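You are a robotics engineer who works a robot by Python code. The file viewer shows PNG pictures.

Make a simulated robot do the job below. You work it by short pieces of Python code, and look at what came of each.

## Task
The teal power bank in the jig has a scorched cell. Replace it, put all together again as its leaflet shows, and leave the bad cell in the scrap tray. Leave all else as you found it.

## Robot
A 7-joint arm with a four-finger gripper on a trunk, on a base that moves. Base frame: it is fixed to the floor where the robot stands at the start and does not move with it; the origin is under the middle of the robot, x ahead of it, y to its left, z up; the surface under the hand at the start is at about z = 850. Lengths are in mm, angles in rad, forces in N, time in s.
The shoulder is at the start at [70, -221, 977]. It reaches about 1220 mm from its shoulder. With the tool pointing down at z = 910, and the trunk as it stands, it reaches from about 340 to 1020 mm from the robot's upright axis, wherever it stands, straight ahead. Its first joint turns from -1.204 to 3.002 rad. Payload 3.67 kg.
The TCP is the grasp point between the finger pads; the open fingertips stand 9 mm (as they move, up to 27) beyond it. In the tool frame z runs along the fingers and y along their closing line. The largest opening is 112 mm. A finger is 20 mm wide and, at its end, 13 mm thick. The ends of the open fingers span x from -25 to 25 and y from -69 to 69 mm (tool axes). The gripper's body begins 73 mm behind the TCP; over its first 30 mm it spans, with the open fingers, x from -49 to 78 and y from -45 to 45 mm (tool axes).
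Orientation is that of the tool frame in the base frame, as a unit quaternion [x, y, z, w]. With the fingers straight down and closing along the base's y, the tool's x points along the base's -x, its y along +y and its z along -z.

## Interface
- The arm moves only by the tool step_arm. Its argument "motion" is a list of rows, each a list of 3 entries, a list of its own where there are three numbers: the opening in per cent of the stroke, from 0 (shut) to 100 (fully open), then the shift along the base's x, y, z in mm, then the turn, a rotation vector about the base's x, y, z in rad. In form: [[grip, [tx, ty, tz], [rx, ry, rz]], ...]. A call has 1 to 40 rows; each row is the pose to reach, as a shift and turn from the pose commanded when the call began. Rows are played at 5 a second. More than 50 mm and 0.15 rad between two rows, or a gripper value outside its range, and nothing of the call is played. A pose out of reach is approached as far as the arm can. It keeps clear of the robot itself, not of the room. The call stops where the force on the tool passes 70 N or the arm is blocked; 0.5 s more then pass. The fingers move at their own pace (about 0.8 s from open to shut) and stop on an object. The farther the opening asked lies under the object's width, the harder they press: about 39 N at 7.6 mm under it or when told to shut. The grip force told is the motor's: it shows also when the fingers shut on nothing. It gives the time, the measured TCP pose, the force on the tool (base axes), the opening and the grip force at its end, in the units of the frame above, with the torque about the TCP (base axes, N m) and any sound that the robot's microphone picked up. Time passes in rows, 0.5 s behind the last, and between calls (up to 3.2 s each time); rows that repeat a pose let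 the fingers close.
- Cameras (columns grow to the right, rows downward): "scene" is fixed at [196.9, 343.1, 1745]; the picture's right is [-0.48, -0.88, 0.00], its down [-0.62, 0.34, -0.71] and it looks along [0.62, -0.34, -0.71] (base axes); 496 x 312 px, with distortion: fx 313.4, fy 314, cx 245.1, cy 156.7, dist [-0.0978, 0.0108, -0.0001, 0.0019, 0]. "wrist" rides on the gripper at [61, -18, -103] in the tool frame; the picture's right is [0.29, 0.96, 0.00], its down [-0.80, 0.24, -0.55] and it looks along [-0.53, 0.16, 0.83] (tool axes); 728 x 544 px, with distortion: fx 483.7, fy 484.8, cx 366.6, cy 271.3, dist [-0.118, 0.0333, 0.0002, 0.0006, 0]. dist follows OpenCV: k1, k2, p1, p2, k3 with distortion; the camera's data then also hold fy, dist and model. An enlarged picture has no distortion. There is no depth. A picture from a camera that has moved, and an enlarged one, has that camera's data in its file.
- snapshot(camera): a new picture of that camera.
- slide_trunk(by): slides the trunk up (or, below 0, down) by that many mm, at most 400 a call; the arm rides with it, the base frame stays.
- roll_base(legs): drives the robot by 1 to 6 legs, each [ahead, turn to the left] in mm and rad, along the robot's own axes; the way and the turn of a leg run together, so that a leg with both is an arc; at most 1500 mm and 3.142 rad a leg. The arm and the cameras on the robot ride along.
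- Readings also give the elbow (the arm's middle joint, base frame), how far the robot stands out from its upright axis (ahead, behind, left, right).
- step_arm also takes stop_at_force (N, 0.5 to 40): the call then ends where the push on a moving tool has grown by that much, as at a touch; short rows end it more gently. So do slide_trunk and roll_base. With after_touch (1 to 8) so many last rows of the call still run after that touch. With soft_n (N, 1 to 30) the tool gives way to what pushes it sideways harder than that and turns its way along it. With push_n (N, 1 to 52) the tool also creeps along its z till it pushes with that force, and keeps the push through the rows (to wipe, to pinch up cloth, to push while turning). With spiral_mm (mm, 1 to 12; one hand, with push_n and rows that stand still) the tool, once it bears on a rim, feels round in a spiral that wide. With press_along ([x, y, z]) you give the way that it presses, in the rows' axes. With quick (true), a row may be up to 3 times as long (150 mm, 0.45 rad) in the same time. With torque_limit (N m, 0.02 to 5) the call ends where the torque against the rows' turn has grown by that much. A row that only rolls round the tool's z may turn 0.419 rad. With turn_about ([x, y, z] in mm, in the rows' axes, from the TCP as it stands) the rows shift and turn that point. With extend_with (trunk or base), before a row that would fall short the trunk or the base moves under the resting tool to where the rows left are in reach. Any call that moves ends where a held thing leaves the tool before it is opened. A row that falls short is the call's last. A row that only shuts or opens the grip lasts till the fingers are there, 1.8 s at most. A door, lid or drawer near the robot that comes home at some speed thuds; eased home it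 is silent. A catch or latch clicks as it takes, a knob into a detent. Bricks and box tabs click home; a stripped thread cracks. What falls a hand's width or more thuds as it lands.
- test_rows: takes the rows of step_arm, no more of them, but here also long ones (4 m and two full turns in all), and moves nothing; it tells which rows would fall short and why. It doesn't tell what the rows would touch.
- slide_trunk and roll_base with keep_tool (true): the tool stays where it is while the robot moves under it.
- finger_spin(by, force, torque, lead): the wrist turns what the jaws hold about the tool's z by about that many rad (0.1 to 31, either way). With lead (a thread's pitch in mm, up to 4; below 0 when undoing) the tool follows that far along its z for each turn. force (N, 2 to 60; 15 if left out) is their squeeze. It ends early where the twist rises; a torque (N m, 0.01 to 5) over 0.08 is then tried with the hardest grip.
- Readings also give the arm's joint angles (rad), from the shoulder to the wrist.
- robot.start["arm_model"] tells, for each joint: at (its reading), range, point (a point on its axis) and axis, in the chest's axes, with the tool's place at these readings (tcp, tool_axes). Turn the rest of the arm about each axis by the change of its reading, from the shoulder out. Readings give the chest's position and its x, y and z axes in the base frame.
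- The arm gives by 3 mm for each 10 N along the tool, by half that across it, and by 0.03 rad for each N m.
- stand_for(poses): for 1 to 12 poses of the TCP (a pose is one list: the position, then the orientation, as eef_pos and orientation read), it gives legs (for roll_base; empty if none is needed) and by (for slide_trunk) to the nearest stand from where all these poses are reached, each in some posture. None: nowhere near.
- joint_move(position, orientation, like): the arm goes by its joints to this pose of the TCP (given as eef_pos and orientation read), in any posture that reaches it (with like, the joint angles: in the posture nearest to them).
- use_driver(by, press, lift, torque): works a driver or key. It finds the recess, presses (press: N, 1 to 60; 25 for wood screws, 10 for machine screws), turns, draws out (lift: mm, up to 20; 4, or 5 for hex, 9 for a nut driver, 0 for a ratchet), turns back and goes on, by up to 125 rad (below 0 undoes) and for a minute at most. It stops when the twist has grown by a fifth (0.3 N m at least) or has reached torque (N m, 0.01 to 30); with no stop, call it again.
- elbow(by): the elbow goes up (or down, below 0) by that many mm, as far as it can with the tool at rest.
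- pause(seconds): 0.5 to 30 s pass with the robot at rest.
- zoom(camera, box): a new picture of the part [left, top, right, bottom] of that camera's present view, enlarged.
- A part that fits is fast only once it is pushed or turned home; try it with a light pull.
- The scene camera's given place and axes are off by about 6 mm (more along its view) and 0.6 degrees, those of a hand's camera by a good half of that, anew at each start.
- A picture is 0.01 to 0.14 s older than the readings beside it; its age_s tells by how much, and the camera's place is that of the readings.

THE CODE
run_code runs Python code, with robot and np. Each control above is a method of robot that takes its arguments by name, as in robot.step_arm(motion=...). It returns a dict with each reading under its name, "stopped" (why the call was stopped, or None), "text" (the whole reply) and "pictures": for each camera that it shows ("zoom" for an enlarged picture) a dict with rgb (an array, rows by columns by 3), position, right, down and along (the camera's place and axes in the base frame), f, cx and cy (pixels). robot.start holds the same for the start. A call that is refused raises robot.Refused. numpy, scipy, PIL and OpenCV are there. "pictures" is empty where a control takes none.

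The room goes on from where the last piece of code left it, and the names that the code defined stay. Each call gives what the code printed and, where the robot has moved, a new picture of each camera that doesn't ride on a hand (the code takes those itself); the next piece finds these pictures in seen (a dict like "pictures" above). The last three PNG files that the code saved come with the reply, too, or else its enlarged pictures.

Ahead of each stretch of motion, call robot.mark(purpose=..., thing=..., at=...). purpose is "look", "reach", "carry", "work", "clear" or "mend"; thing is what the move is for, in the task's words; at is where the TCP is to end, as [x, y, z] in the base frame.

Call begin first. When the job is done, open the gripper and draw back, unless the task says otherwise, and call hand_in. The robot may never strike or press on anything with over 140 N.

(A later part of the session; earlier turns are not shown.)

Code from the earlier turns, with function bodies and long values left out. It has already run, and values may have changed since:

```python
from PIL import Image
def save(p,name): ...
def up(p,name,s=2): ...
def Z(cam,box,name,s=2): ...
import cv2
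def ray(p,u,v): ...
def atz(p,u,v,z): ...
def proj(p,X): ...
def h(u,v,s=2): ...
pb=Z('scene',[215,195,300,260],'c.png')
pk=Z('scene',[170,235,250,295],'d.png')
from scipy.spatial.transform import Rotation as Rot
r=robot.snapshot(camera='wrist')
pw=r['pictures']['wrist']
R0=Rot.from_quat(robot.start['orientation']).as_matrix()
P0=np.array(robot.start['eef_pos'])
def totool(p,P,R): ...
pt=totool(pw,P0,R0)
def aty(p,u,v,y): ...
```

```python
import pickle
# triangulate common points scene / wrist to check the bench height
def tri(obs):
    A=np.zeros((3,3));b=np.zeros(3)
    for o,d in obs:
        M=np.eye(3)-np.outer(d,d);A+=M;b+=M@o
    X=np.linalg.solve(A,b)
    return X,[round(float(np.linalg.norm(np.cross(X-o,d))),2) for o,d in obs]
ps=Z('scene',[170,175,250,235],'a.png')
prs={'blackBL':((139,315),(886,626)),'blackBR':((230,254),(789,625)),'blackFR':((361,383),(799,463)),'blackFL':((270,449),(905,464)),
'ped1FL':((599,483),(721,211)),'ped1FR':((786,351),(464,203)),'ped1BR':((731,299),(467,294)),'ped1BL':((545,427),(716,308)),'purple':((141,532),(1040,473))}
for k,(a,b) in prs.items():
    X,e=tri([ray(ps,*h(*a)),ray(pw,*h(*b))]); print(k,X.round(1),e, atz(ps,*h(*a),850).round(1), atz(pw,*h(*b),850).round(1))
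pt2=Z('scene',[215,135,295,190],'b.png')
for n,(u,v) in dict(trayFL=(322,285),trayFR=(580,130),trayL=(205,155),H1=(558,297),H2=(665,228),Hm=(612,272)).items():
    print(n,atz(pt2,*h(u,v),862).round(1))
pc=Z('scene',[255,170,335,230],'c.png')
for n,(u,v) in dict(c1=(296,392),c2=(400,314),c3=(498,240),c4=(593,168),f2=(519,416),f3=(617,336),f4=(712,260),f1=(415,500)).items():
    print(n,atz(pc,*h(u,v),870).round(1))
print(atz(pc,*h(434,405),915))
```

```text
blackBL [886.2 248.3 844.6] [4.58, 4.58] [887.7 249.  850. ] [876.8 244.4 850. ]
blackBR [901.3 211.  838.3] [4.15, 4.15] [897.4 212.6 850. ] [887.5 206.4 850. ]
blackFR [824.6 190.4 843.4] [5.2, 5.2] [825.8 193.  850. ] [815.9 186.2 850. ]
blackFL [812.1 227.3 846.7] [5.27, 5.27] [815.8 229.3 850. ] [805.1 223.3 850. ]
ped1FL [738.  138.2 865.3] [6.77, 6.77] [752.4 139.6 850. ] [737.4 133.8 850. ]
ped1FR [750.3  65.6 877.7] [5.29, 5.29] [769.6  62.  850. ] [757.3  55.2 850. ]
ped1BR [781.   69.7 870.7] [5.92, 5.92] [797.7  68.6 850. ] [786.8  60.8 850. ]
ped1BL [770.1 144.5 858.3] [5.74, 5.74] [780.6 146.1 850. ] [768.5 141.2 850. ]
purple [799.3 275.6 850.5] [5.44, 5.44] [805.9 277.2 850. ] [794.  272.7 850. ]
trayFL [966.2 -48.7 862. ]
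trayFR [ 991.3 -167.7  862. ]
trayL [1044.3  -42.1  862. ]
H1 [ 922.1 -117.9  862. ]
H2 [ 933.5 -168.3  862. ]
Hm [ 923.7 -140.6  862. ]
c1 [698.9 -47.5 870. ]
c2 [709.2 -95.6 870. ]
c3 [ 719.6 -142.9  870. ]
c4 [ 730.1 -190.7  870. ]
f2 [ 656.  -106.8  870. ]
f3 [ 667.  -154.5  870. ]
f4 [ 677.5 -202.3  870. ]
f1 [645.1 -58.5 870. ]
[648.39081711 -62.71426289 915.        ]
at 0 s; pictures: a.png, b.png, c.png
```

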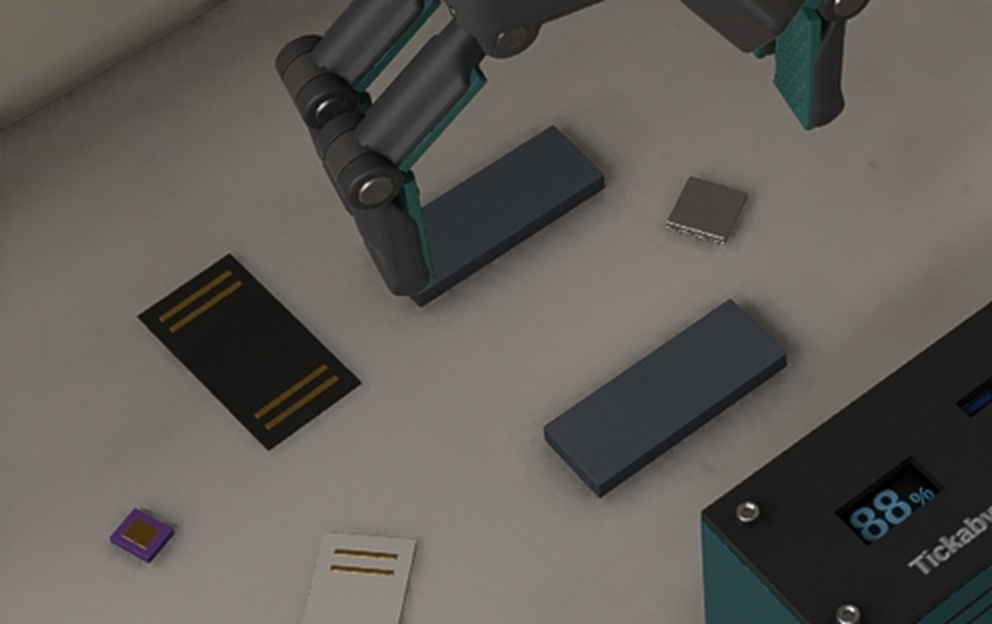

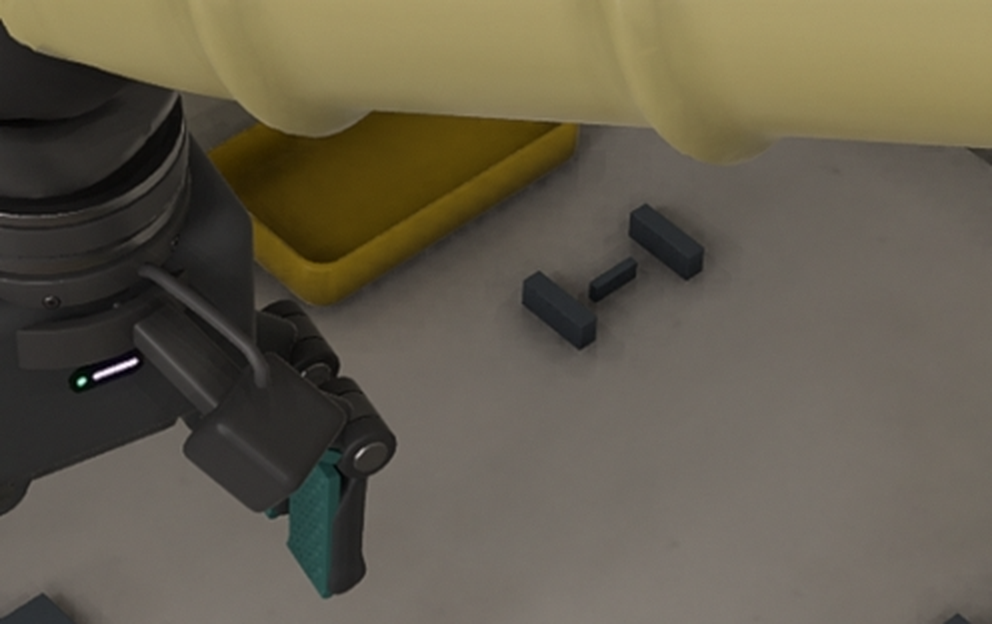

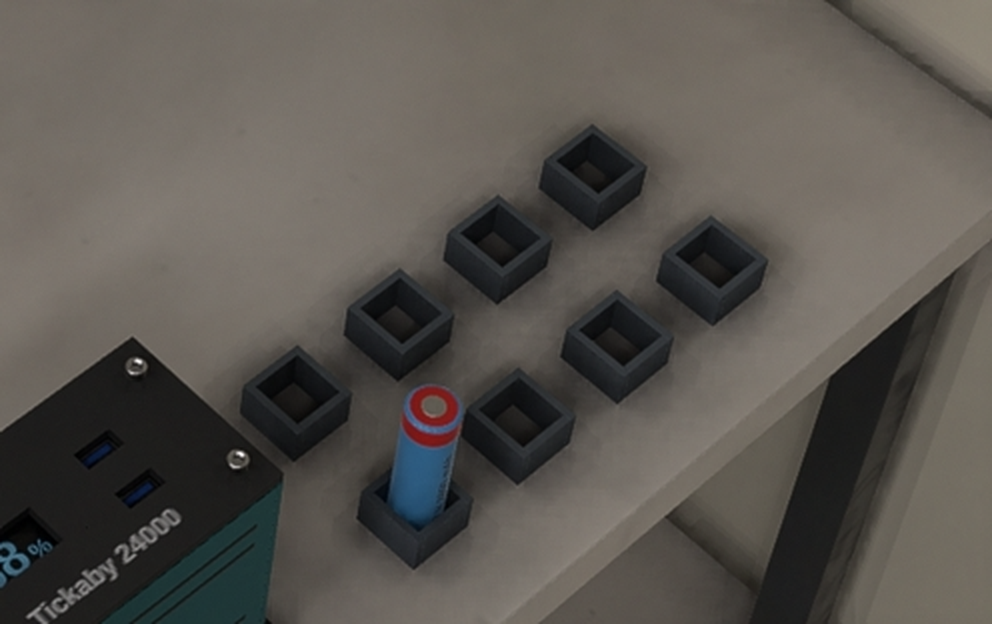

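```python
RD=np.diag([-1.,1,-1])
def Rz(a): return Rot.from_rotvec([0,0,a]).as_matrix()
def RY(deg): return Rz(np.radians(deg))@RD
class S: pass
st=S(); st.P=P0.copy(); st.R=R0.copy(); st.g=100.; st.r=robot.start; st.CP=P0.copy(); st.CR=R0.copy()
LOG=[]
def yaw_of(R): 
    M=R@RD.T; return np.degrees(np.arctan2(M[1,0]-M[0,1],M[0,0]+M[1,1]))
def upd(r,show=True):
    st.r=r; st.P=np.array(r['eef_pos'],float); st.R=Rot.from_quat(r['orientation']).as_matrix(); LOG.append({k:v for k,v in r.items() if k!='pictures'})
    if show:
        extra=[l for l in r['text'].split('\n') if not any(l.startswith(k) for k in('clock','eef_pos','orientation','contact_force','ft_torque','opening','gripper_force','joint angles','elbow','trunk travel','robot x','stands out','chest'))]
        print('t',r['clock'],'P',st.P,'yaw %.2f'%yaw_of(st.R),'zax',st.R[:2,2].round(4),'F',r['contact_force'],'T',r['ft_torque'],'op',r['opening'],'gf',r['gripper_force'],'j7',r['joint angles'][6],'stop',r['stopped'],extra)
    return r
def rows_for(wps,P,R,g,vmax=40.,wmax=0.14,ease=True):
    # wps: list of (pos,R,grip); smooth path through them, rows relative to (P,R)
    pts=[(np.array(P,float),Rot.from_matrix(R),g)]
    for p,r_,gg in wps:
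        pts.append((np.array(p,float) if p is not None else pts[-1][0],Rot.from_matrix(r_) if r_ is not None else pts[-1][1],gg if gg is not None else pts[-1][2]))
    rows=[]
    for a,b in zip(pts[:-1],pts[1:]):
        rv=(b[1]*a[1].inv()).as_rotvec()
        n=max(1,int(np.ceil(max(np.linalg.norm(b[0]-a[0])/vmax,np.linalg.norm(rv)/wmax)-1e-6)))
        for i in range(1,n+1):
            s=i/n
            p=a[0]+(b[0]-a[0])*s; rr=Rot.from_rotvec(rv*s)*a[1]
            rows.append([float(a[2]+(b[2]-a[2])*s),(p-P).tolist(),(rr*Rot.from_matrix(R).inv()).as_rotvec().tolist()])
    return rows,pts[-1]
def go(wps,vmax=40.,wmax=0.14,hold=0,base='cmd',show=True,**kw):
    P,R=(st.CP,st.CR) if base=='cmd' else (st.P,st.R)
    rows,last=rows_for(wps,P,R,st.g,vmax,wmax)
    rows+= [rows[-1]]*hold
    assert len(rows)<=40,len(rows)
    r=robot.step_arm(motion=rows,**kw); upd(r,show)
    st.g=last[2]
    if r['stopped']: st.CP=st.P.copy(); st.CR=st.R.copy()
    else: st.CP=last[0].copy(); st.CR=last[1].as_matrix()
    return r
VIEWS={}
def W(name=None,f='a.png',s=2):
    p=robot.snapshot(camera='wrist')['pictures']['wrist']; p['P']=st.P.copy(); p['R']=st.R.copy(); p['op']=st.r['opening']
    if name: VIEWS[name]=p
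    if f: up(p,f,s)
    return p
def WZ(box,name=None,f='b.png',s=2):
    p=robot.zoom(camera='wrist',box=[int(b) for b in box])['pictures']['zoom']; p['P']=st.P.copy(); p['R']=st.R.copy(); p['op']=st.r['opening']
    if name: VIEWS[name]=p
    if f: up(p,f,s)
    return p
W('v0',None); WZ([200,60,460,255],'v0a',None); WZ([380,160,640,355],'v0b',None); WZ([420,0,700,210],'v0c',None)
WZ([60,80,260,290],'v0L',None); WZ([480,200,700,400],'v0R',None)
robot.mark(purpose='reach',thing='front left lid screw',at=[620,120,975])
go([([640,122,1045],RY(12.3),55)],vmax=25)
print(st.r['text'])
W('v1')
```

```text
t 1.6 P [ 640.9  122.7 1046.6] yaw 12.40 zax [-0.002  -0.0002] F [-0.3, 0.3, -0.2] T [0.03, 0.01, 0.0] op 61.0 gf 0.2 j7 0.442 stop None ["joints allow a turn about the tool's z of: [0.698, -4.189]"]
clock: 1.6
eef_pos: [640.9, 122.7, 1046.6]
orientation: [-0.108, 0.994, 0.0, -0.001]
contact_force: [-0.3, 0.3, -0.2]
ft_torque: [0.03, 0.01, 0.0]
opening: 61.0
gripper_force: 0.2
joint angles: [2.773, -0.106, 0.599, 1.667, -0.136, -1.115, 0.442]
elbow: [283.4, -145.2, 1446.3]
joints allow a turn about the tool's z of: [0.698, -4.189]
trunk travel left (down, up): [-425.0, 415.0]
robot x, y, heading: [1.6, 2.4, -0.002]
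stands out: [707.0, 280.0, 300.0, 300.0]
chest position: [-0.6, -0.3, 978.2]
chest axes: [[1.0, 0.0, 0.0001], [0.0, 1.0, 0.0001], [-0.0001, -0.0001, 1.0]]
at 2 s; pictures: scene, a.png
```

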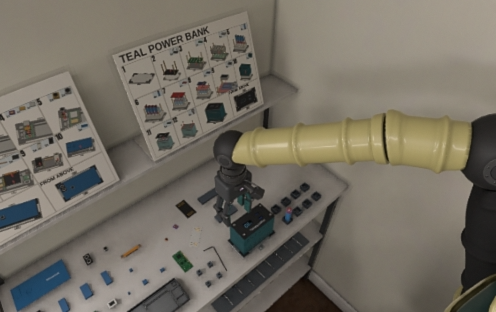

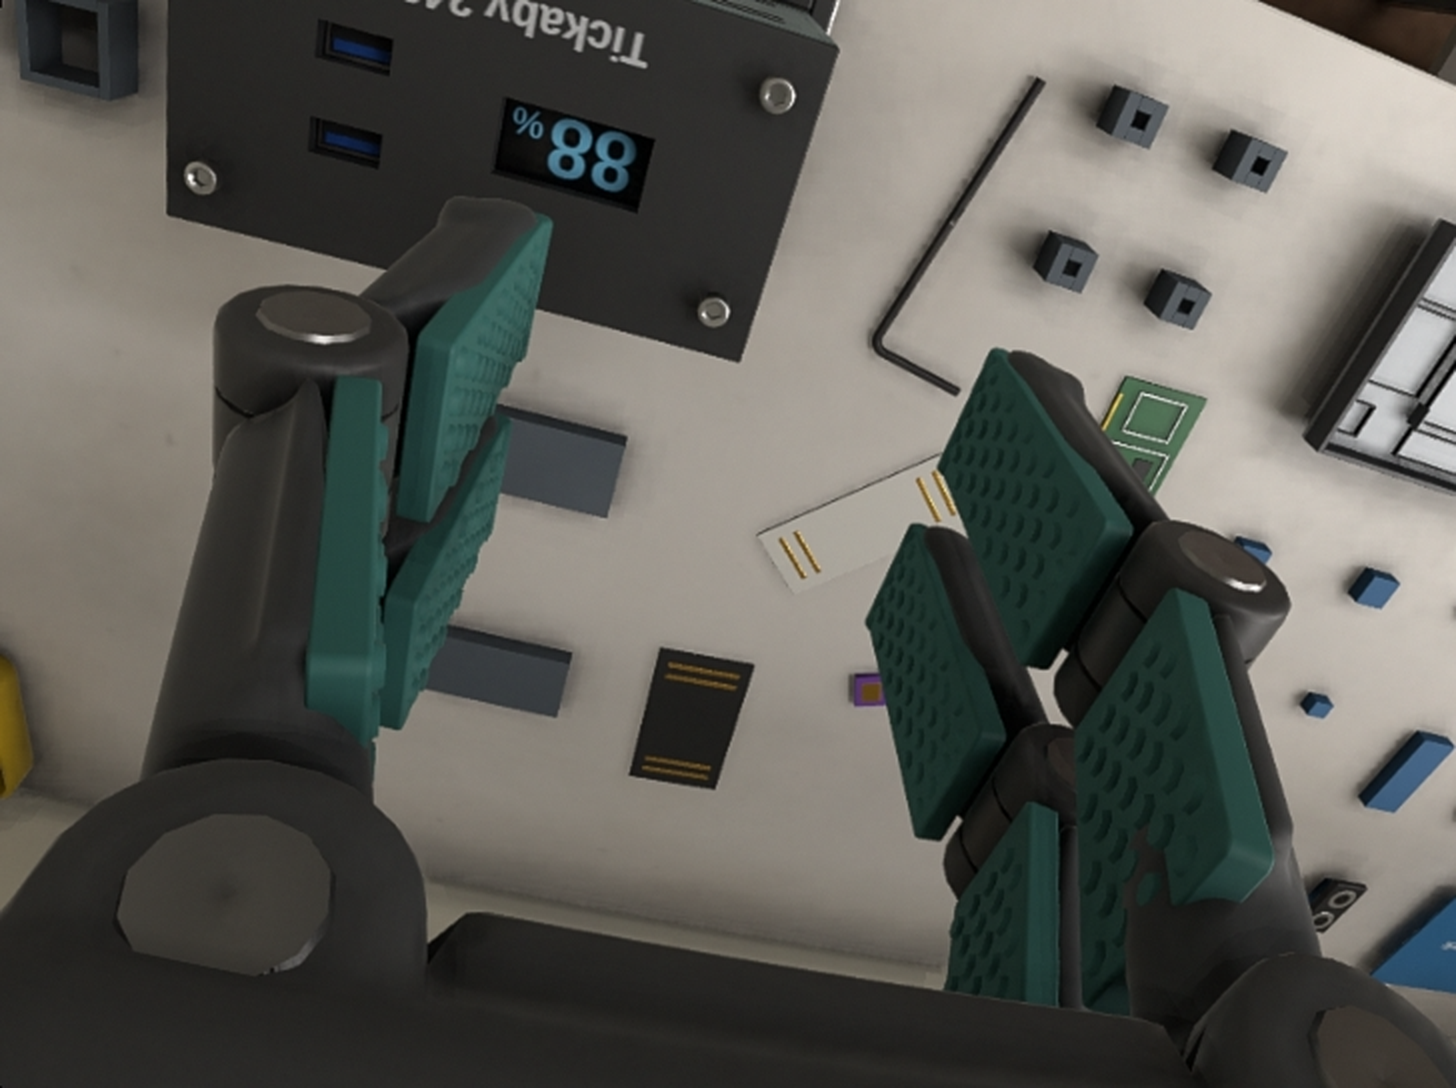

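```python
p=Z('scene',[195,80,270,130],'a.png')
WZ([340,10,440,85],'v1s2','b.png',1)
WZ([305,115,405,190],'v1s1',None)
WZ([50,50,150,125],'v1s4',None)
WZ([420,20,680,215],'v1c',None)
WZ([200,180,480,410],'v1b',None)
WZ([140,80,340,380],'v1L',None); WZ([400,160,660,430],'v1R',None)
p=Z('scene',[150,30,300,130],'c.png')
```

```text
at 2 s; pictures: a.png, b.png, c.png
```

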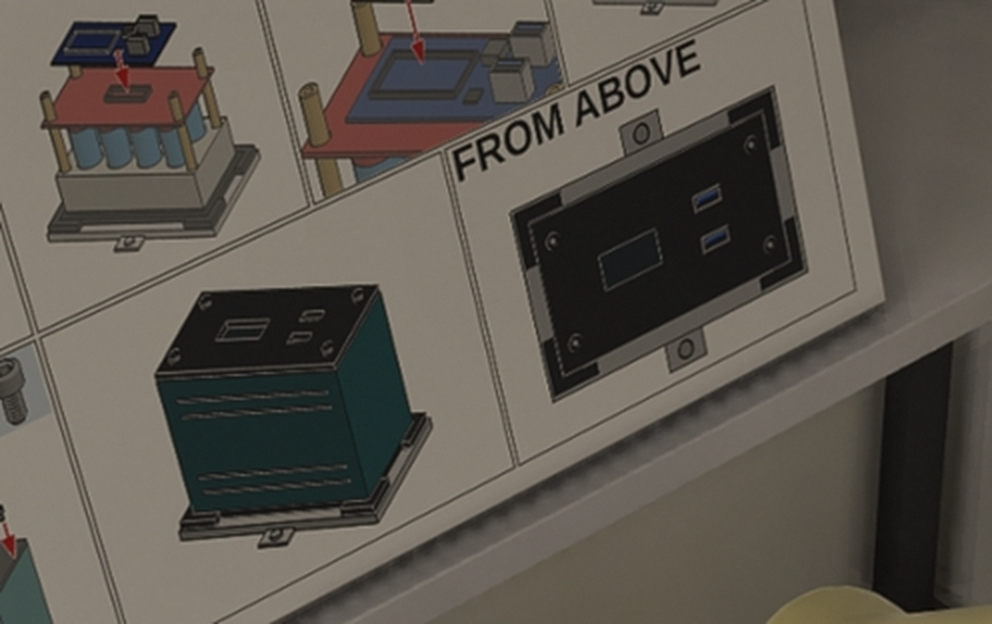

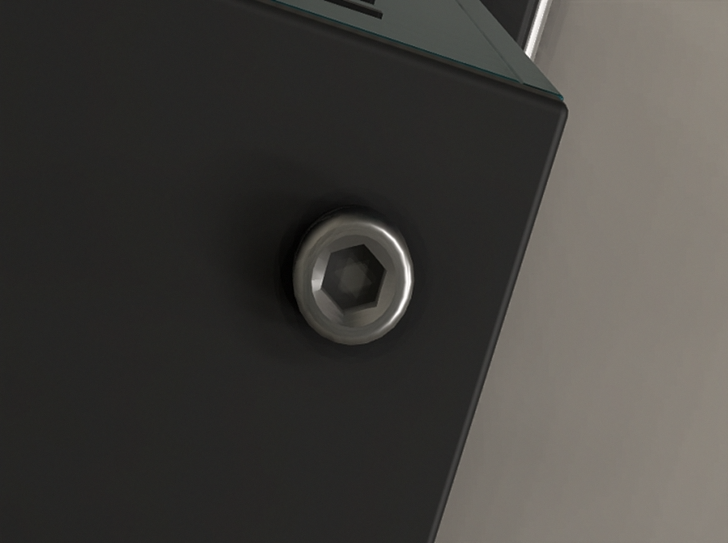

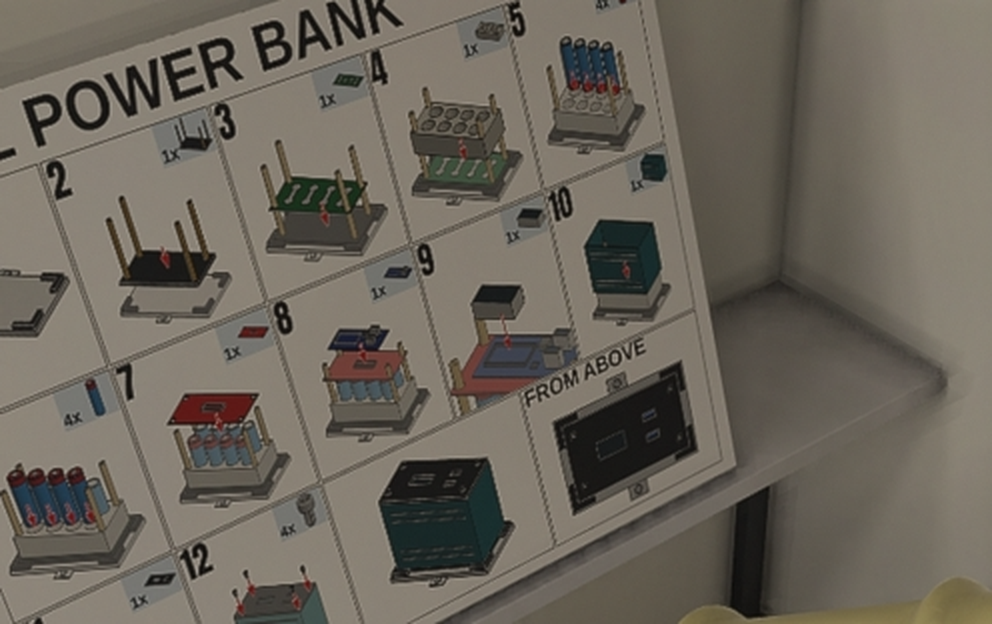

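```python
def show(n,f,s=1): up(VIEWS[n],f,s)
ims=[VIEWS[n]['rgb'] for n in('v0L','v0R','v1L','v1R')]
Image.fromarray(np.vstack([np.hstack(ims[:2]),np.hstack(ims[2:])]).astype('uint8')).save('a.png')
for a in (1.0,2.0,3.0,4.0,-0.6,-1.0,-2.0):
    r=robot.test_rows(motion=[[55,[0,0,-30],[0,0,a*k/4]] for k in (1,2,3,4)]); print(a,r['text'])
```

```text
1.0 every row is in reach
2.0 every row is in reach
3.0 every row is in reach
4.0 every row is in reach
-0.6 every row is in reach
-1.0 every row is in reach
-2.0 every row is in reach
at 2 s; pictures: scene, a.png
```

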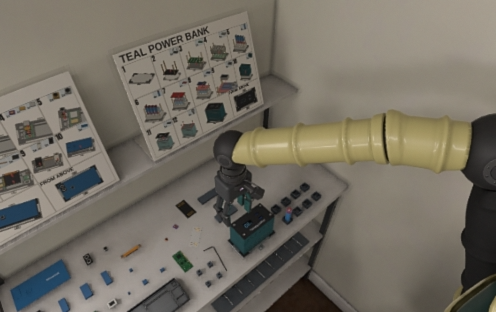

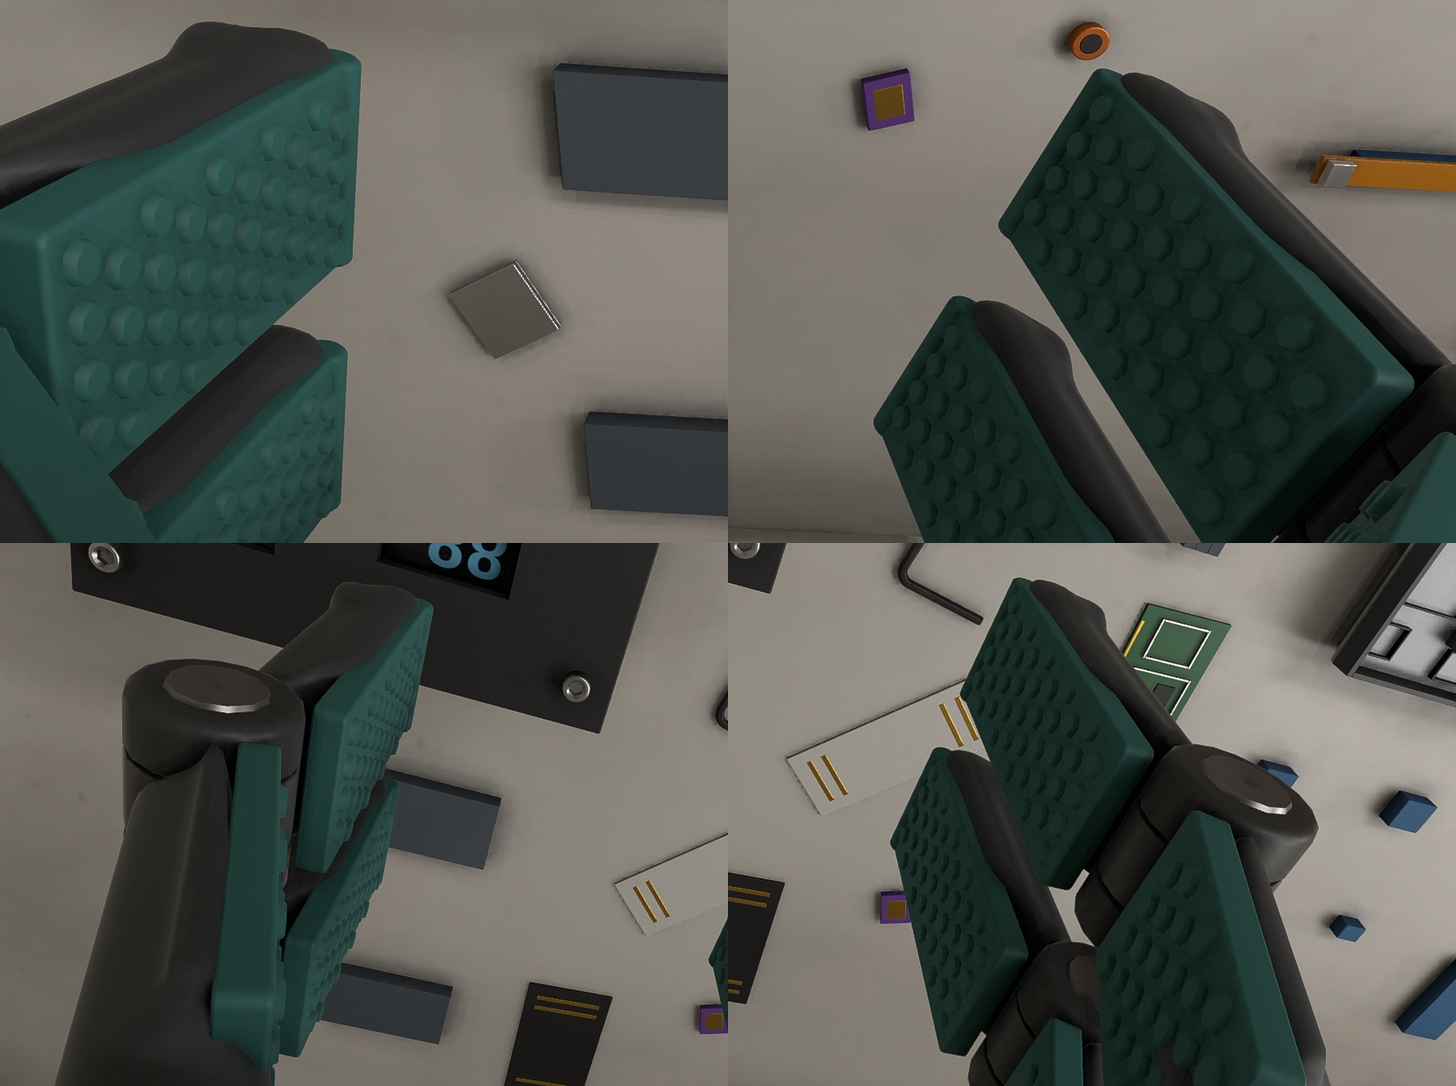

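```python
from scipy.optimize import least_squares
# nominal mount from the readings
def camR(p): 
    M=np.array([p['right'],p['down'],p['along']]).T; U,_,Vt=np.linalg.svd(M); return U@Vt
for n in('v0','v1'):
    p=VIEWS[n]; print(p['R'].T@(p['position']-p['P']), (p['R'].T@camR(p)).round(4).tolist())
MR=Rot.from_matrix([VIEWS[n]['R'].T@camR(VIEWS[n]) for n in('v0','v1')]).mean().as_matrix()
MT=np.mean([VIEWS[n]['R'].T@(VIEWS[n]['position']-VIEWS[n]['P']) for n in('v0','v1')],0)
ims=[VIEWS[n]['rgb'] for n in('v0a','v0b','v0c','v1b','v1c','v1s1')]
Image.fromarray(np.vstack([np.hstack(ims[:2]),np.hstack(ims[2:4])]).astype('uint8')).save('a.png')
Image.fromarray(np.vstack([np.hstack(ims[4:6]),np.hstack([VIEWS['v1s4']['rgb'],VIEWS['v1s2']['rgb']])]).astype('uint8')).save('b.png')
print(ims[0].shape)
```

```text
[  60.43447917  -17.17916552 -103.3       ] [[0.2856, -0.7983, -0.5303], [0.9584, 0.2374, 0.1586], [-0.0007, -0.5535, 0.8328]]
[  61.86870664  -17.33901377 -101.08091679] [[0.2852, -0.7969, -0.5326], [0.9585, 0.238, 0.1573], [0.0014, -0.5553, 0.8316]]
(543, 728, 3)
at 2 s; pictures: a.png, b.png
```

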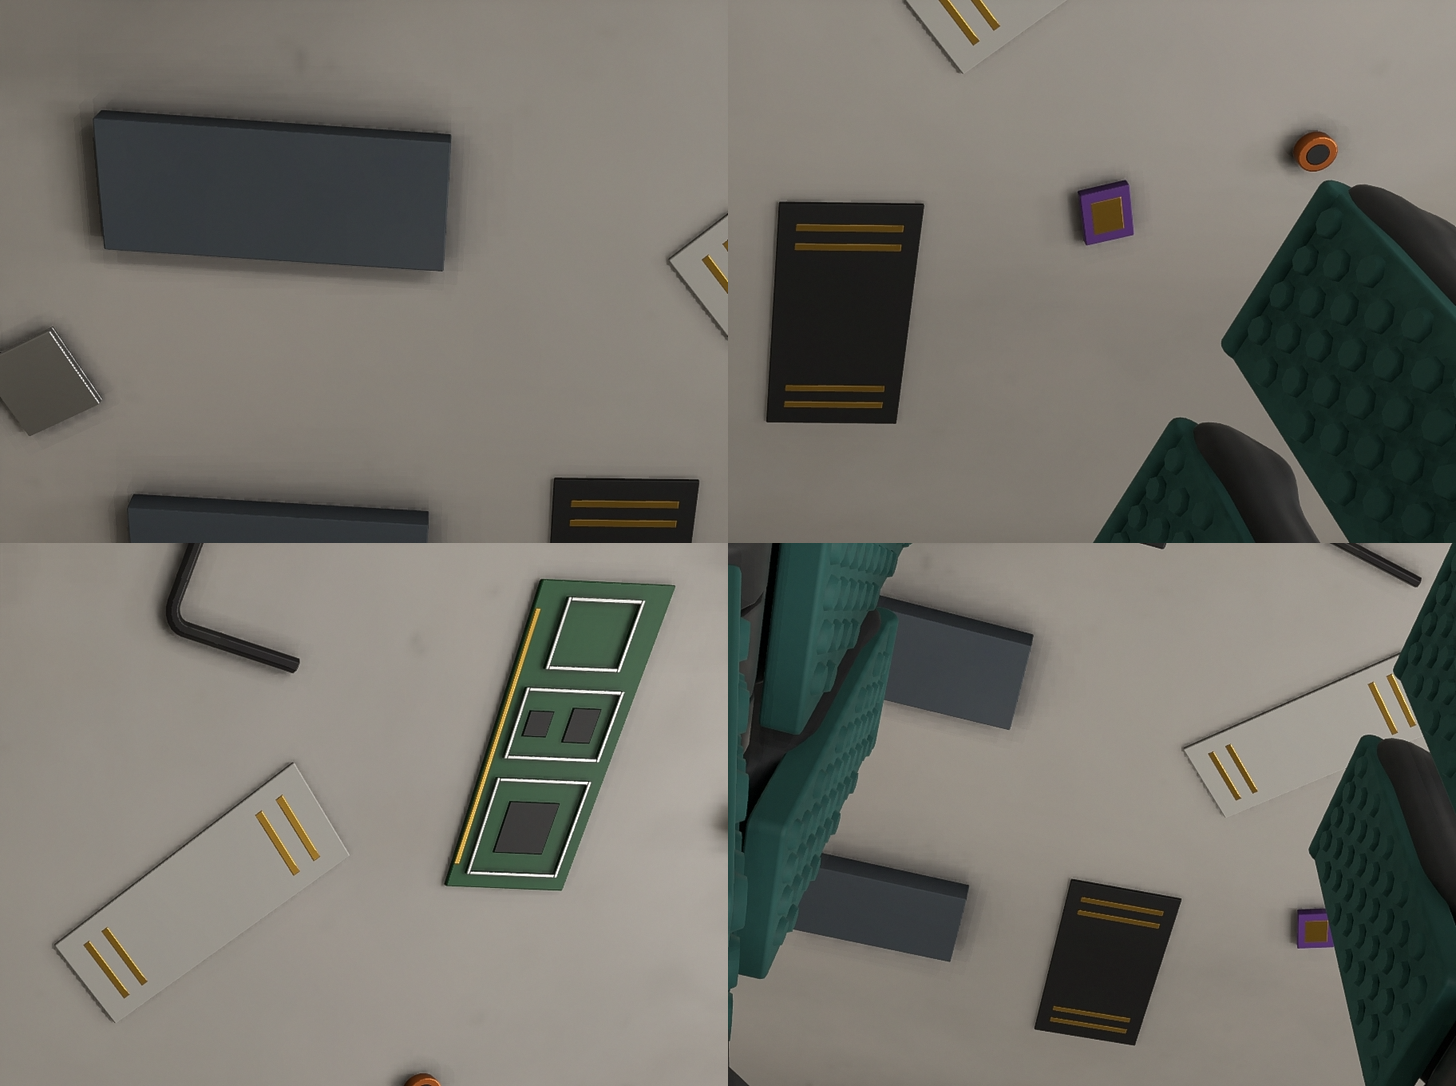

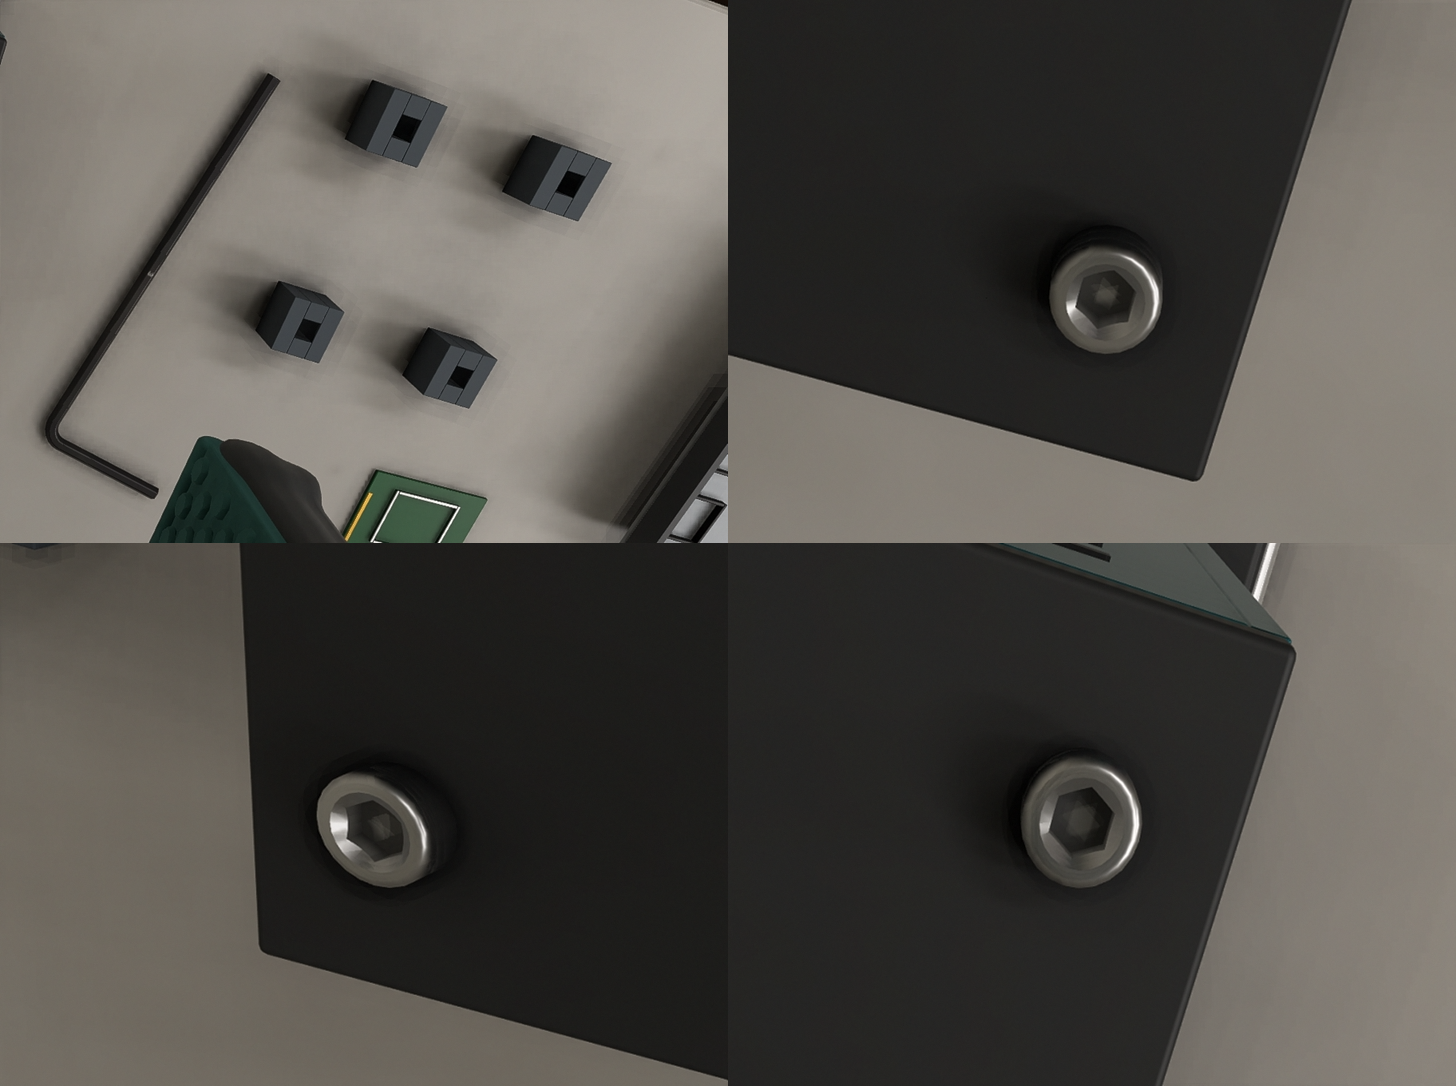

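```python
OBS=[]   # (view, pointname, normalized xy, sigma)
FOBS=[]  # (view, tool point x, side, normalized xy)
def nrm(p,u,v):
    o,d=ray(p,u,v); c=np.array([d@p['right'],d@p['down'],d@p['along']]); return c[:2]/c[2]
def add(view,img,pts,off=(0,0),s=1,sig=0.0006):
    p=VIEWS[img]
    for k,(u,v) in pts.items():
        u,v=h(u-off[0],v-off[1],s); OBS.append((view,k,nrm(p,u,v),sig))
def addf(view,img,side,pts,off=(0,0),s=1):
    p=VIEWS[img]
    for x,(u,v) in pts.items():
        u,v=h(u-off[0],v-off[1],s); FOBS.append((view,x,side,nrm(p,u,v)))
addf('v0','v0L',-1,{25:(360,57),5:(353,264),-5:(347,343),-25:(341,506)})
addf('v0','v0R',1,{25:(1099,66),5:(997,228),-5:(955,294),-25:(872,424)},(728,0))
addf('v1','v1L',-1,{25:(434,602),5:(411,727),-5:(399,783),-25:(382,877)},(0,543))
addf('v1','v1R',1,{25:(1016,576),5:(960,698),-5:(935,746),-25:(889,844)},(728,543))
add('v0','v0a',dict(p1BL=(443,271),p1FL=(451,142),p1BR=(104,248),p1FR=(94,119),p2FL=(429,525),p2FR=(128,508)))
add('v0','v0b',dict(kFR=(778,203),kFL=(924,204),kBL=(896,423),kBR=(766,422),pur=(1107,216)),(728,0))
add('v0','v0c',dict(wR=(56,945),wB=(115,1021),gFR=(541,581),gFL=(675,587),key=(297,666)),(0,543))
add('v1','v1b',dict(p1BL=(1009,730),p1FL=(1031,646),p2FL=(967,897),kFR=(1071,880),kFL=(1181,899),kBL=(1135,1045),kBR=(1034,1028),pur=(1316,931),wR=(1185,748),wB=(1225,817),key=(1419,582)),(728,543))
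add('v1','v1c',dict(gFR=(375,471),gFL=(488,498)))
add('v1','v1c',dict(hc=(406.5,129),hd=(570.5,184),ha=(309,330),hb=(462.5,375)))
add('v1','v1s1',dict(s1=(1105.5,298.5)),(728,0)); add('v1','v1s4',dict(s4=(374,830)),(0,543)); add('v1','v1s2',dict(s2=(1081,822)),(728,543))
NOMT=np.array([61.,-18,-103])
PRI={} # point priors: name -> (xyz, sigma xyz)
for k in('kFR','kFL','kBL','kBR','wR','wB','gFR','gFL'): PRI[k]=(np.array([800,200,851.]),np.array([1e3,1e3,1.5]))
for k in('s1','s2','s4'): PRI[k]=(np.array([650,100,950.]),np.array([1e3,1e3,20]))
for k in('ha','hb','hc','hd'): PRI[k]=(np.array([650,250,866.]),np.array([1e3,1e3,5]))
CAL=S(); CAL.x=np.zeros(6); CAL.pts={}; CAL.dv={}
def toolpose(p):
    Rc=camR(p); R=Rc@MR.T; return np.array(p['position'])-R@NOMT,R
def ba(sigp=0.6,sigr=0.001,verbose=True,extra=None):
    vs=sorted({o[0] for o in OBS}|{o[0] for o in FOBS}); ps=sorted({o[1] for o in OBS}); fv=sorted({o[0] for o in FOBS})
    vi={v:i for i,v in enumerate(vs)}; pi={v:i for i,v in enumerate(ps)}; fi={v:i for i,v in enumerate(fv)}
    TP=[toolpose(VIEWS[v]) for v in vs]
    TP_P=np.array([t[0] for t in TP]); TP_R=np.array([t[1] for t in TP])
    X0=[]
    for k in ps:
        if k in CAL.pts: X0.append(CAL.pts[k]); continue
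        o=[o for o in OBS if o[1]==k][0]; p=VIEWS[o[0]]; d=camR(p)@np.r_[o[2],1]; z=PRI[k][0][2] if k in PRI else 855
        X0.append(p['position']+d*(z-p['position'][2])/d[2])
    nv,npt=len(vs),len(ps)
    x0=np.r_[CAL.x,np.concatenate([CAL.dv.get(v,np.zeros(6)) for v in vs]),np.ravel(X0),[20.]*len(fv),0,0]
    ov=np.array([vi[o[0]] for o in OBS]); op=np.array([pi[o[1]] for o in OBS]); oxy=np.array([o[2] for o in OBS]); osig=np.array([o[3] for o in OBS])
    def unpack(x): return x[:6],x[6:6+6*nv].reshape(nv,6),x[6+6*nv:6+6*nv+3*npt].reshape(npt,3),x[6+6*nv+3*npt:-2],x[-2:]
    def res(x,det=False):
        m,dv,X,zt,fx=unpack(x)
        Rm=Rot.from_rotvec(m[3:]*1e-3).as_matrix()@MR; tm=NOMT+m[:3]
        Rv=Rot.from_rotvec(dv[:,3:]*1e-3).as_matrix()@TP_R; Pv=TP_P+dv[:,:3]
        T=np.einsum('nji,nj->ni',Rv[ov],X[op]-Pv[ov]); C=(T-tm)@Rm
        e=(C[:,:2]/C[:,2:]-oxy)/osig[:,None]
        ef=[]
        for v,xx,side,xy in FOBS:
            T=np.array([xx+fx[0]*(1 if xx in(25,-5) else -1),side*(VIEWS[v]['op']/2+fx[1]),zt[fi[v]]]); c=(T-tm)@Rm; ef+=list((c[:2]/c[2]-xy)/0.003)
        pr=[(X[pi[k]]-a)/b for k,(a,b) in PRI.items() if k in pi]
        out=[e.ravel(),ef,m[:3]/3.5,m[3:]/7,(dv[:,:3]/sigp).ravel(),(dv[:,3:]*1e-3/sigr).ravel(),np.ravel(pr),fx/0.5]
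        if 'v0' in fi: out.append([(zt[fi['v0']]-9)/1.0])
        if extra: out.append(extra({k:X[i] for k,i in pi.items()}))
        if det: return e,np.array(ef)
        return np.concatenate(out)
    sol=least_squares(res,x0,loss='soft_l1',f_scale=2.)
    m,dv,X,zt,fx=unpack(sol.x); CAL.x=m; CAL.pts={k:X[i] for k,i in pi.items()}; CAL.dv={v:dv[i] for v,i in vi.items()}
    CAL.R=Rot.from_rotvec(m[3:]*1e-3).as_matrix()@MR; CAL.t=NOMT+m[:3]
    e,ef=res(sol.x,True)
    try: sd=np.sqrt(np.diag(np.linalg.inv(sol.jac.T@sol.jac)))
    except: sd=np.zeros(len(x0))
    if verbose:
        print('mount',m.round(2),'sd',sd[:6].round(2),'rms',np.sqrt((e**2).mean()).round(2),'fing',np.sqrt((ef**2).mean()).round(2),'zt',{v:(VIEWS[v]['op'],round(zt[i],2)) for v,i in fi.items()},fx.round(2))
        for v in vs[-12:]: print(v,dv[vi[v]].round(2))
        bad=[(OBS[i][0],OBS[i][1],e[i].round(1)) for i in range(len(OBS)) if np.abs(e[i]).max()>3]
        print('bad',bad)
    return ef
ef=ba(); print(ef.round(1))
for k,v in CAL.pts.items(): print(k,v.round(1))
```

```text
code13:65: RuntimeWarning: invalid value encountered in sqrt
  try: sd=np.sqrt(np.diag(np.linalg.inv(sol.jac.T@sol.jac)))
mount [2.18 0.09 2.17 0.86 2.11 0.05] sd [0.53 0.76 1.13 4.68 4.28 2.76] rms 0.24 fing 0.51 zt {'v0': (111.8, np.float64(8.65)), 'v1': (61.0, np.float64(24.26))} [0.22 0.37]
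v0 [-0.27  0.03 -0.03 -0.01  0.09  0.26]
v1 [ 0.27 -0.03  0.1   0.04 -0.07 -0.27]
bad []
[ 0.4 -0.3 -0.3 -0.5  0.3  0.9 -0.1 -0.6  0.2  0.3 -0.1  0.1 -0.4  0.4
 -0.  -0.2  0.   0.1 -0.4  0.7  0.5 -0.6 -0.3  1.8  0.1 -0.2 -0.2 -0.9
  0.2 -0.1  0.3 -0.6]
gFL [623.5 300.5 849.9]
gFR [631.7 268.7 851.3]
ha [610.  222.7 866. ]
hb [600.9 261.1 866. ]
hc [567.  212.6 866. ]
hd [558.2 251.1 866. ]
kBL [871.5 242.5 851.3]
kBR [882.9 205.4 850.4]
kFL [800.1 222.1 851.2]
kFR [811.  184.9 851.1]
key [664.2 222.9 850.9]
p1BL [762.1 140.2 857.9]
p1BR [775.9  64.2 866.9]
p1FL [732.9 133.7 858. ]
p1FR [785.8  34.6 746.5]
p2FL [832.6 156.6 854.1]
p2FR [897.5  69.1 780.7]
pur [788.5 269.6 853.3]
s1 [647.  122.8 950. ]
s2 [603.2 112.9 950. ]
s4 [670.9  17.3 950. ]
wB [761.9 216.7 852.2]
wR [746.3 192.7 850.1]
at 2 s; pictures: none, as the robot has not moved
```

```python
XO=13.
def tcp_for(pt,yaw,xo=XO,yo=0.,z=None):
    p=np.array(pt,float)-RY(yaw)@np.array([xo,yo,0]); 
    if z is not None: p[2]=z
    return p
tgt=tcp_for([646.5,122.8,0],-95,z=1003)
robot.mark(purpose='reach',thing='back left lid screw',at=[float(tgt[0]),float(tgt[1]),978])
go([(tgt,RY(-95),22)],vmax=25)
print(toolpose(W('v2'))[0], st.CP)
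```

```text
t 5.0 P [ 645.8  110.4 1003.4] yaw -95.27 zax [0.0016 0.0042] F [0.4, 0.1, -0.8] T [-0.01, -0.01, 0.0] op 24.8 gf 0.1 j7 2.246 stop None ["joints allow a turn about the tool's z of: [0.524, -6.109]"]
[ 644.84314199  112.19607949 1003.19058458] [ 645.36697534  109.84946892 1003.        ]
at 5 s; pictures: scene, a.png
```

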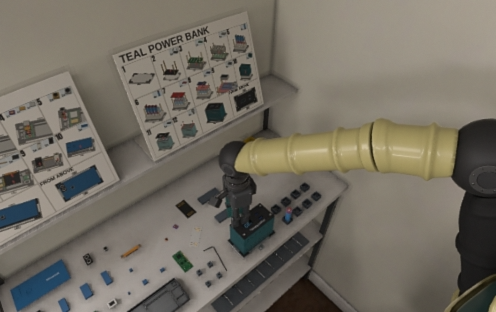

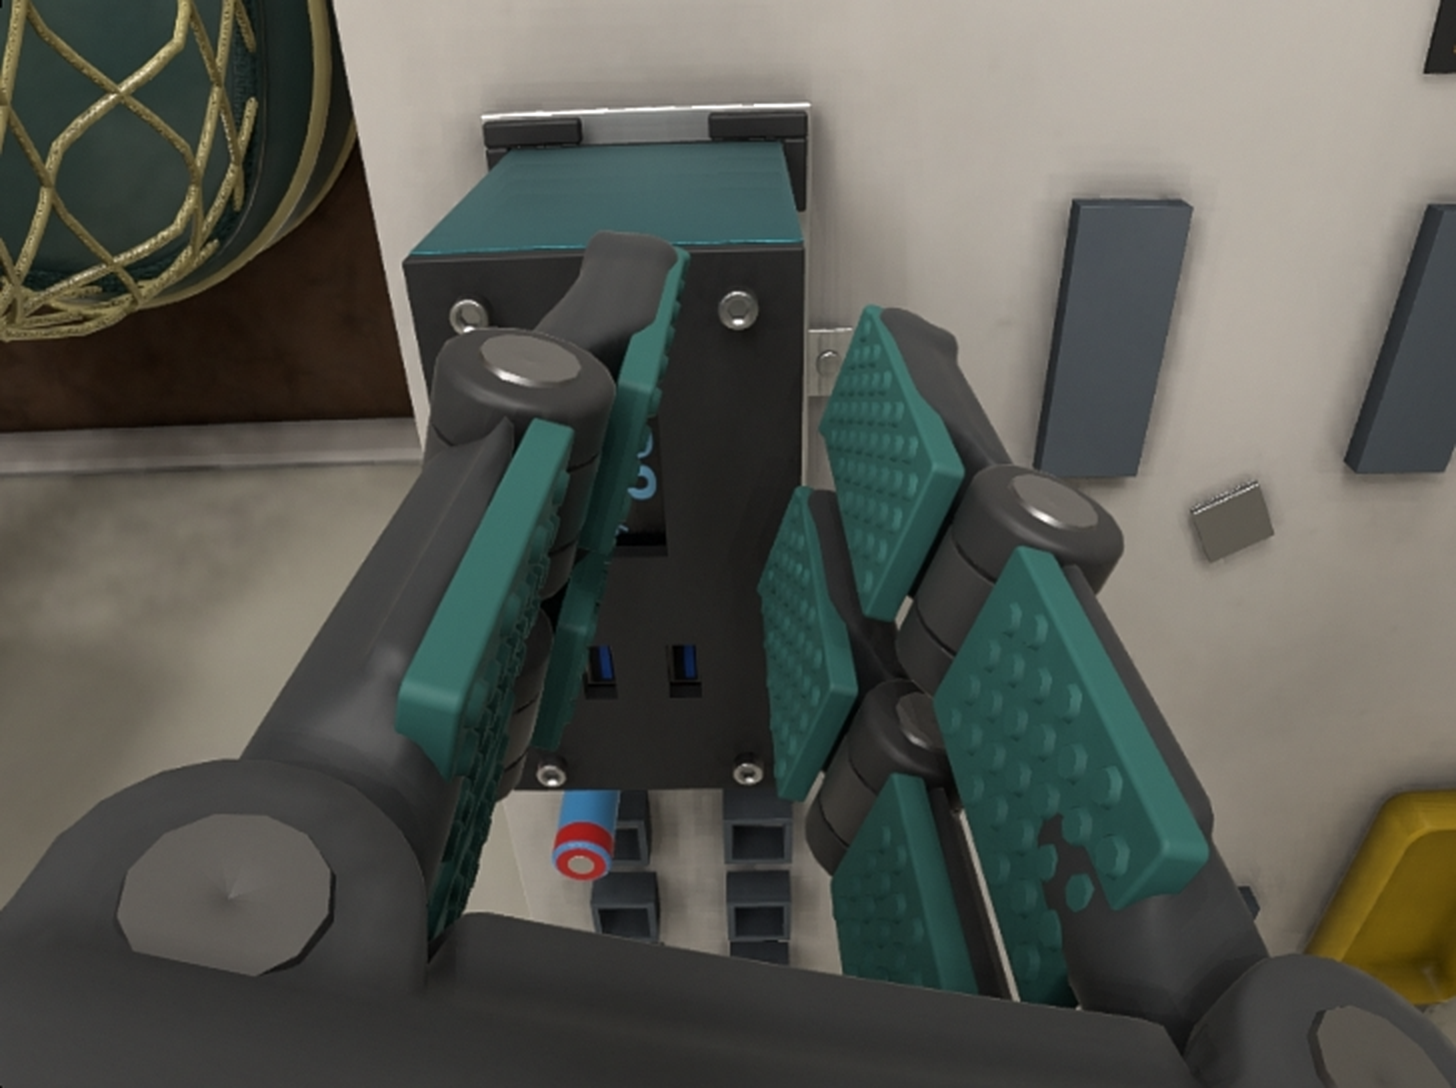

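```python
def mosaic(names,f='a.png',cols=2):
    ims=[np.asarray(VIEWS[n]['rgb'] if isinstance(n,str) else n['rgb']).astype('uint8') for n in names]
    ims=[np.pad(i,((0,544-i.shape[0]),(0,728-i.shape[1]),(0,0))) for i in ims]
    while len(ims)%cols: ims.append(np.zeros_like(ims[0]))
    Image.fromarray(np.vstack([np.hstack(ims[i:i+cols]) for i in range(0,len(ims),cols)])).save(f)
p=VIEWS['v2']; print(p['R'].T@(p['position']-p['P']), (p['R'].T@camR(p)).round(4).tolist())
WZ([315,105,455,225],'v2a',None); WZ([185,110,305,200],'v2b',None); WZ([255,335,395,440],'v2c',None); WZ([500,85,728,255],'v2d',None)
mosaic(['v2a','v2b','v2c','v2d'])
WZ([350,200,480,310],'v2e',None); WZ([230,30,420,130],'v2f',None); mosaic(['v2e','v2f'],'b.png')
```

```text
[  62.73374443  -19.175116   -102.7544755 ] [[0.2877, -0.7966, -0.5317], [0.9577, 0.2401, 0.1585], [0.0014, -0.5548, 0.832]]
at 5 s; pictures: a.png, b.png
```

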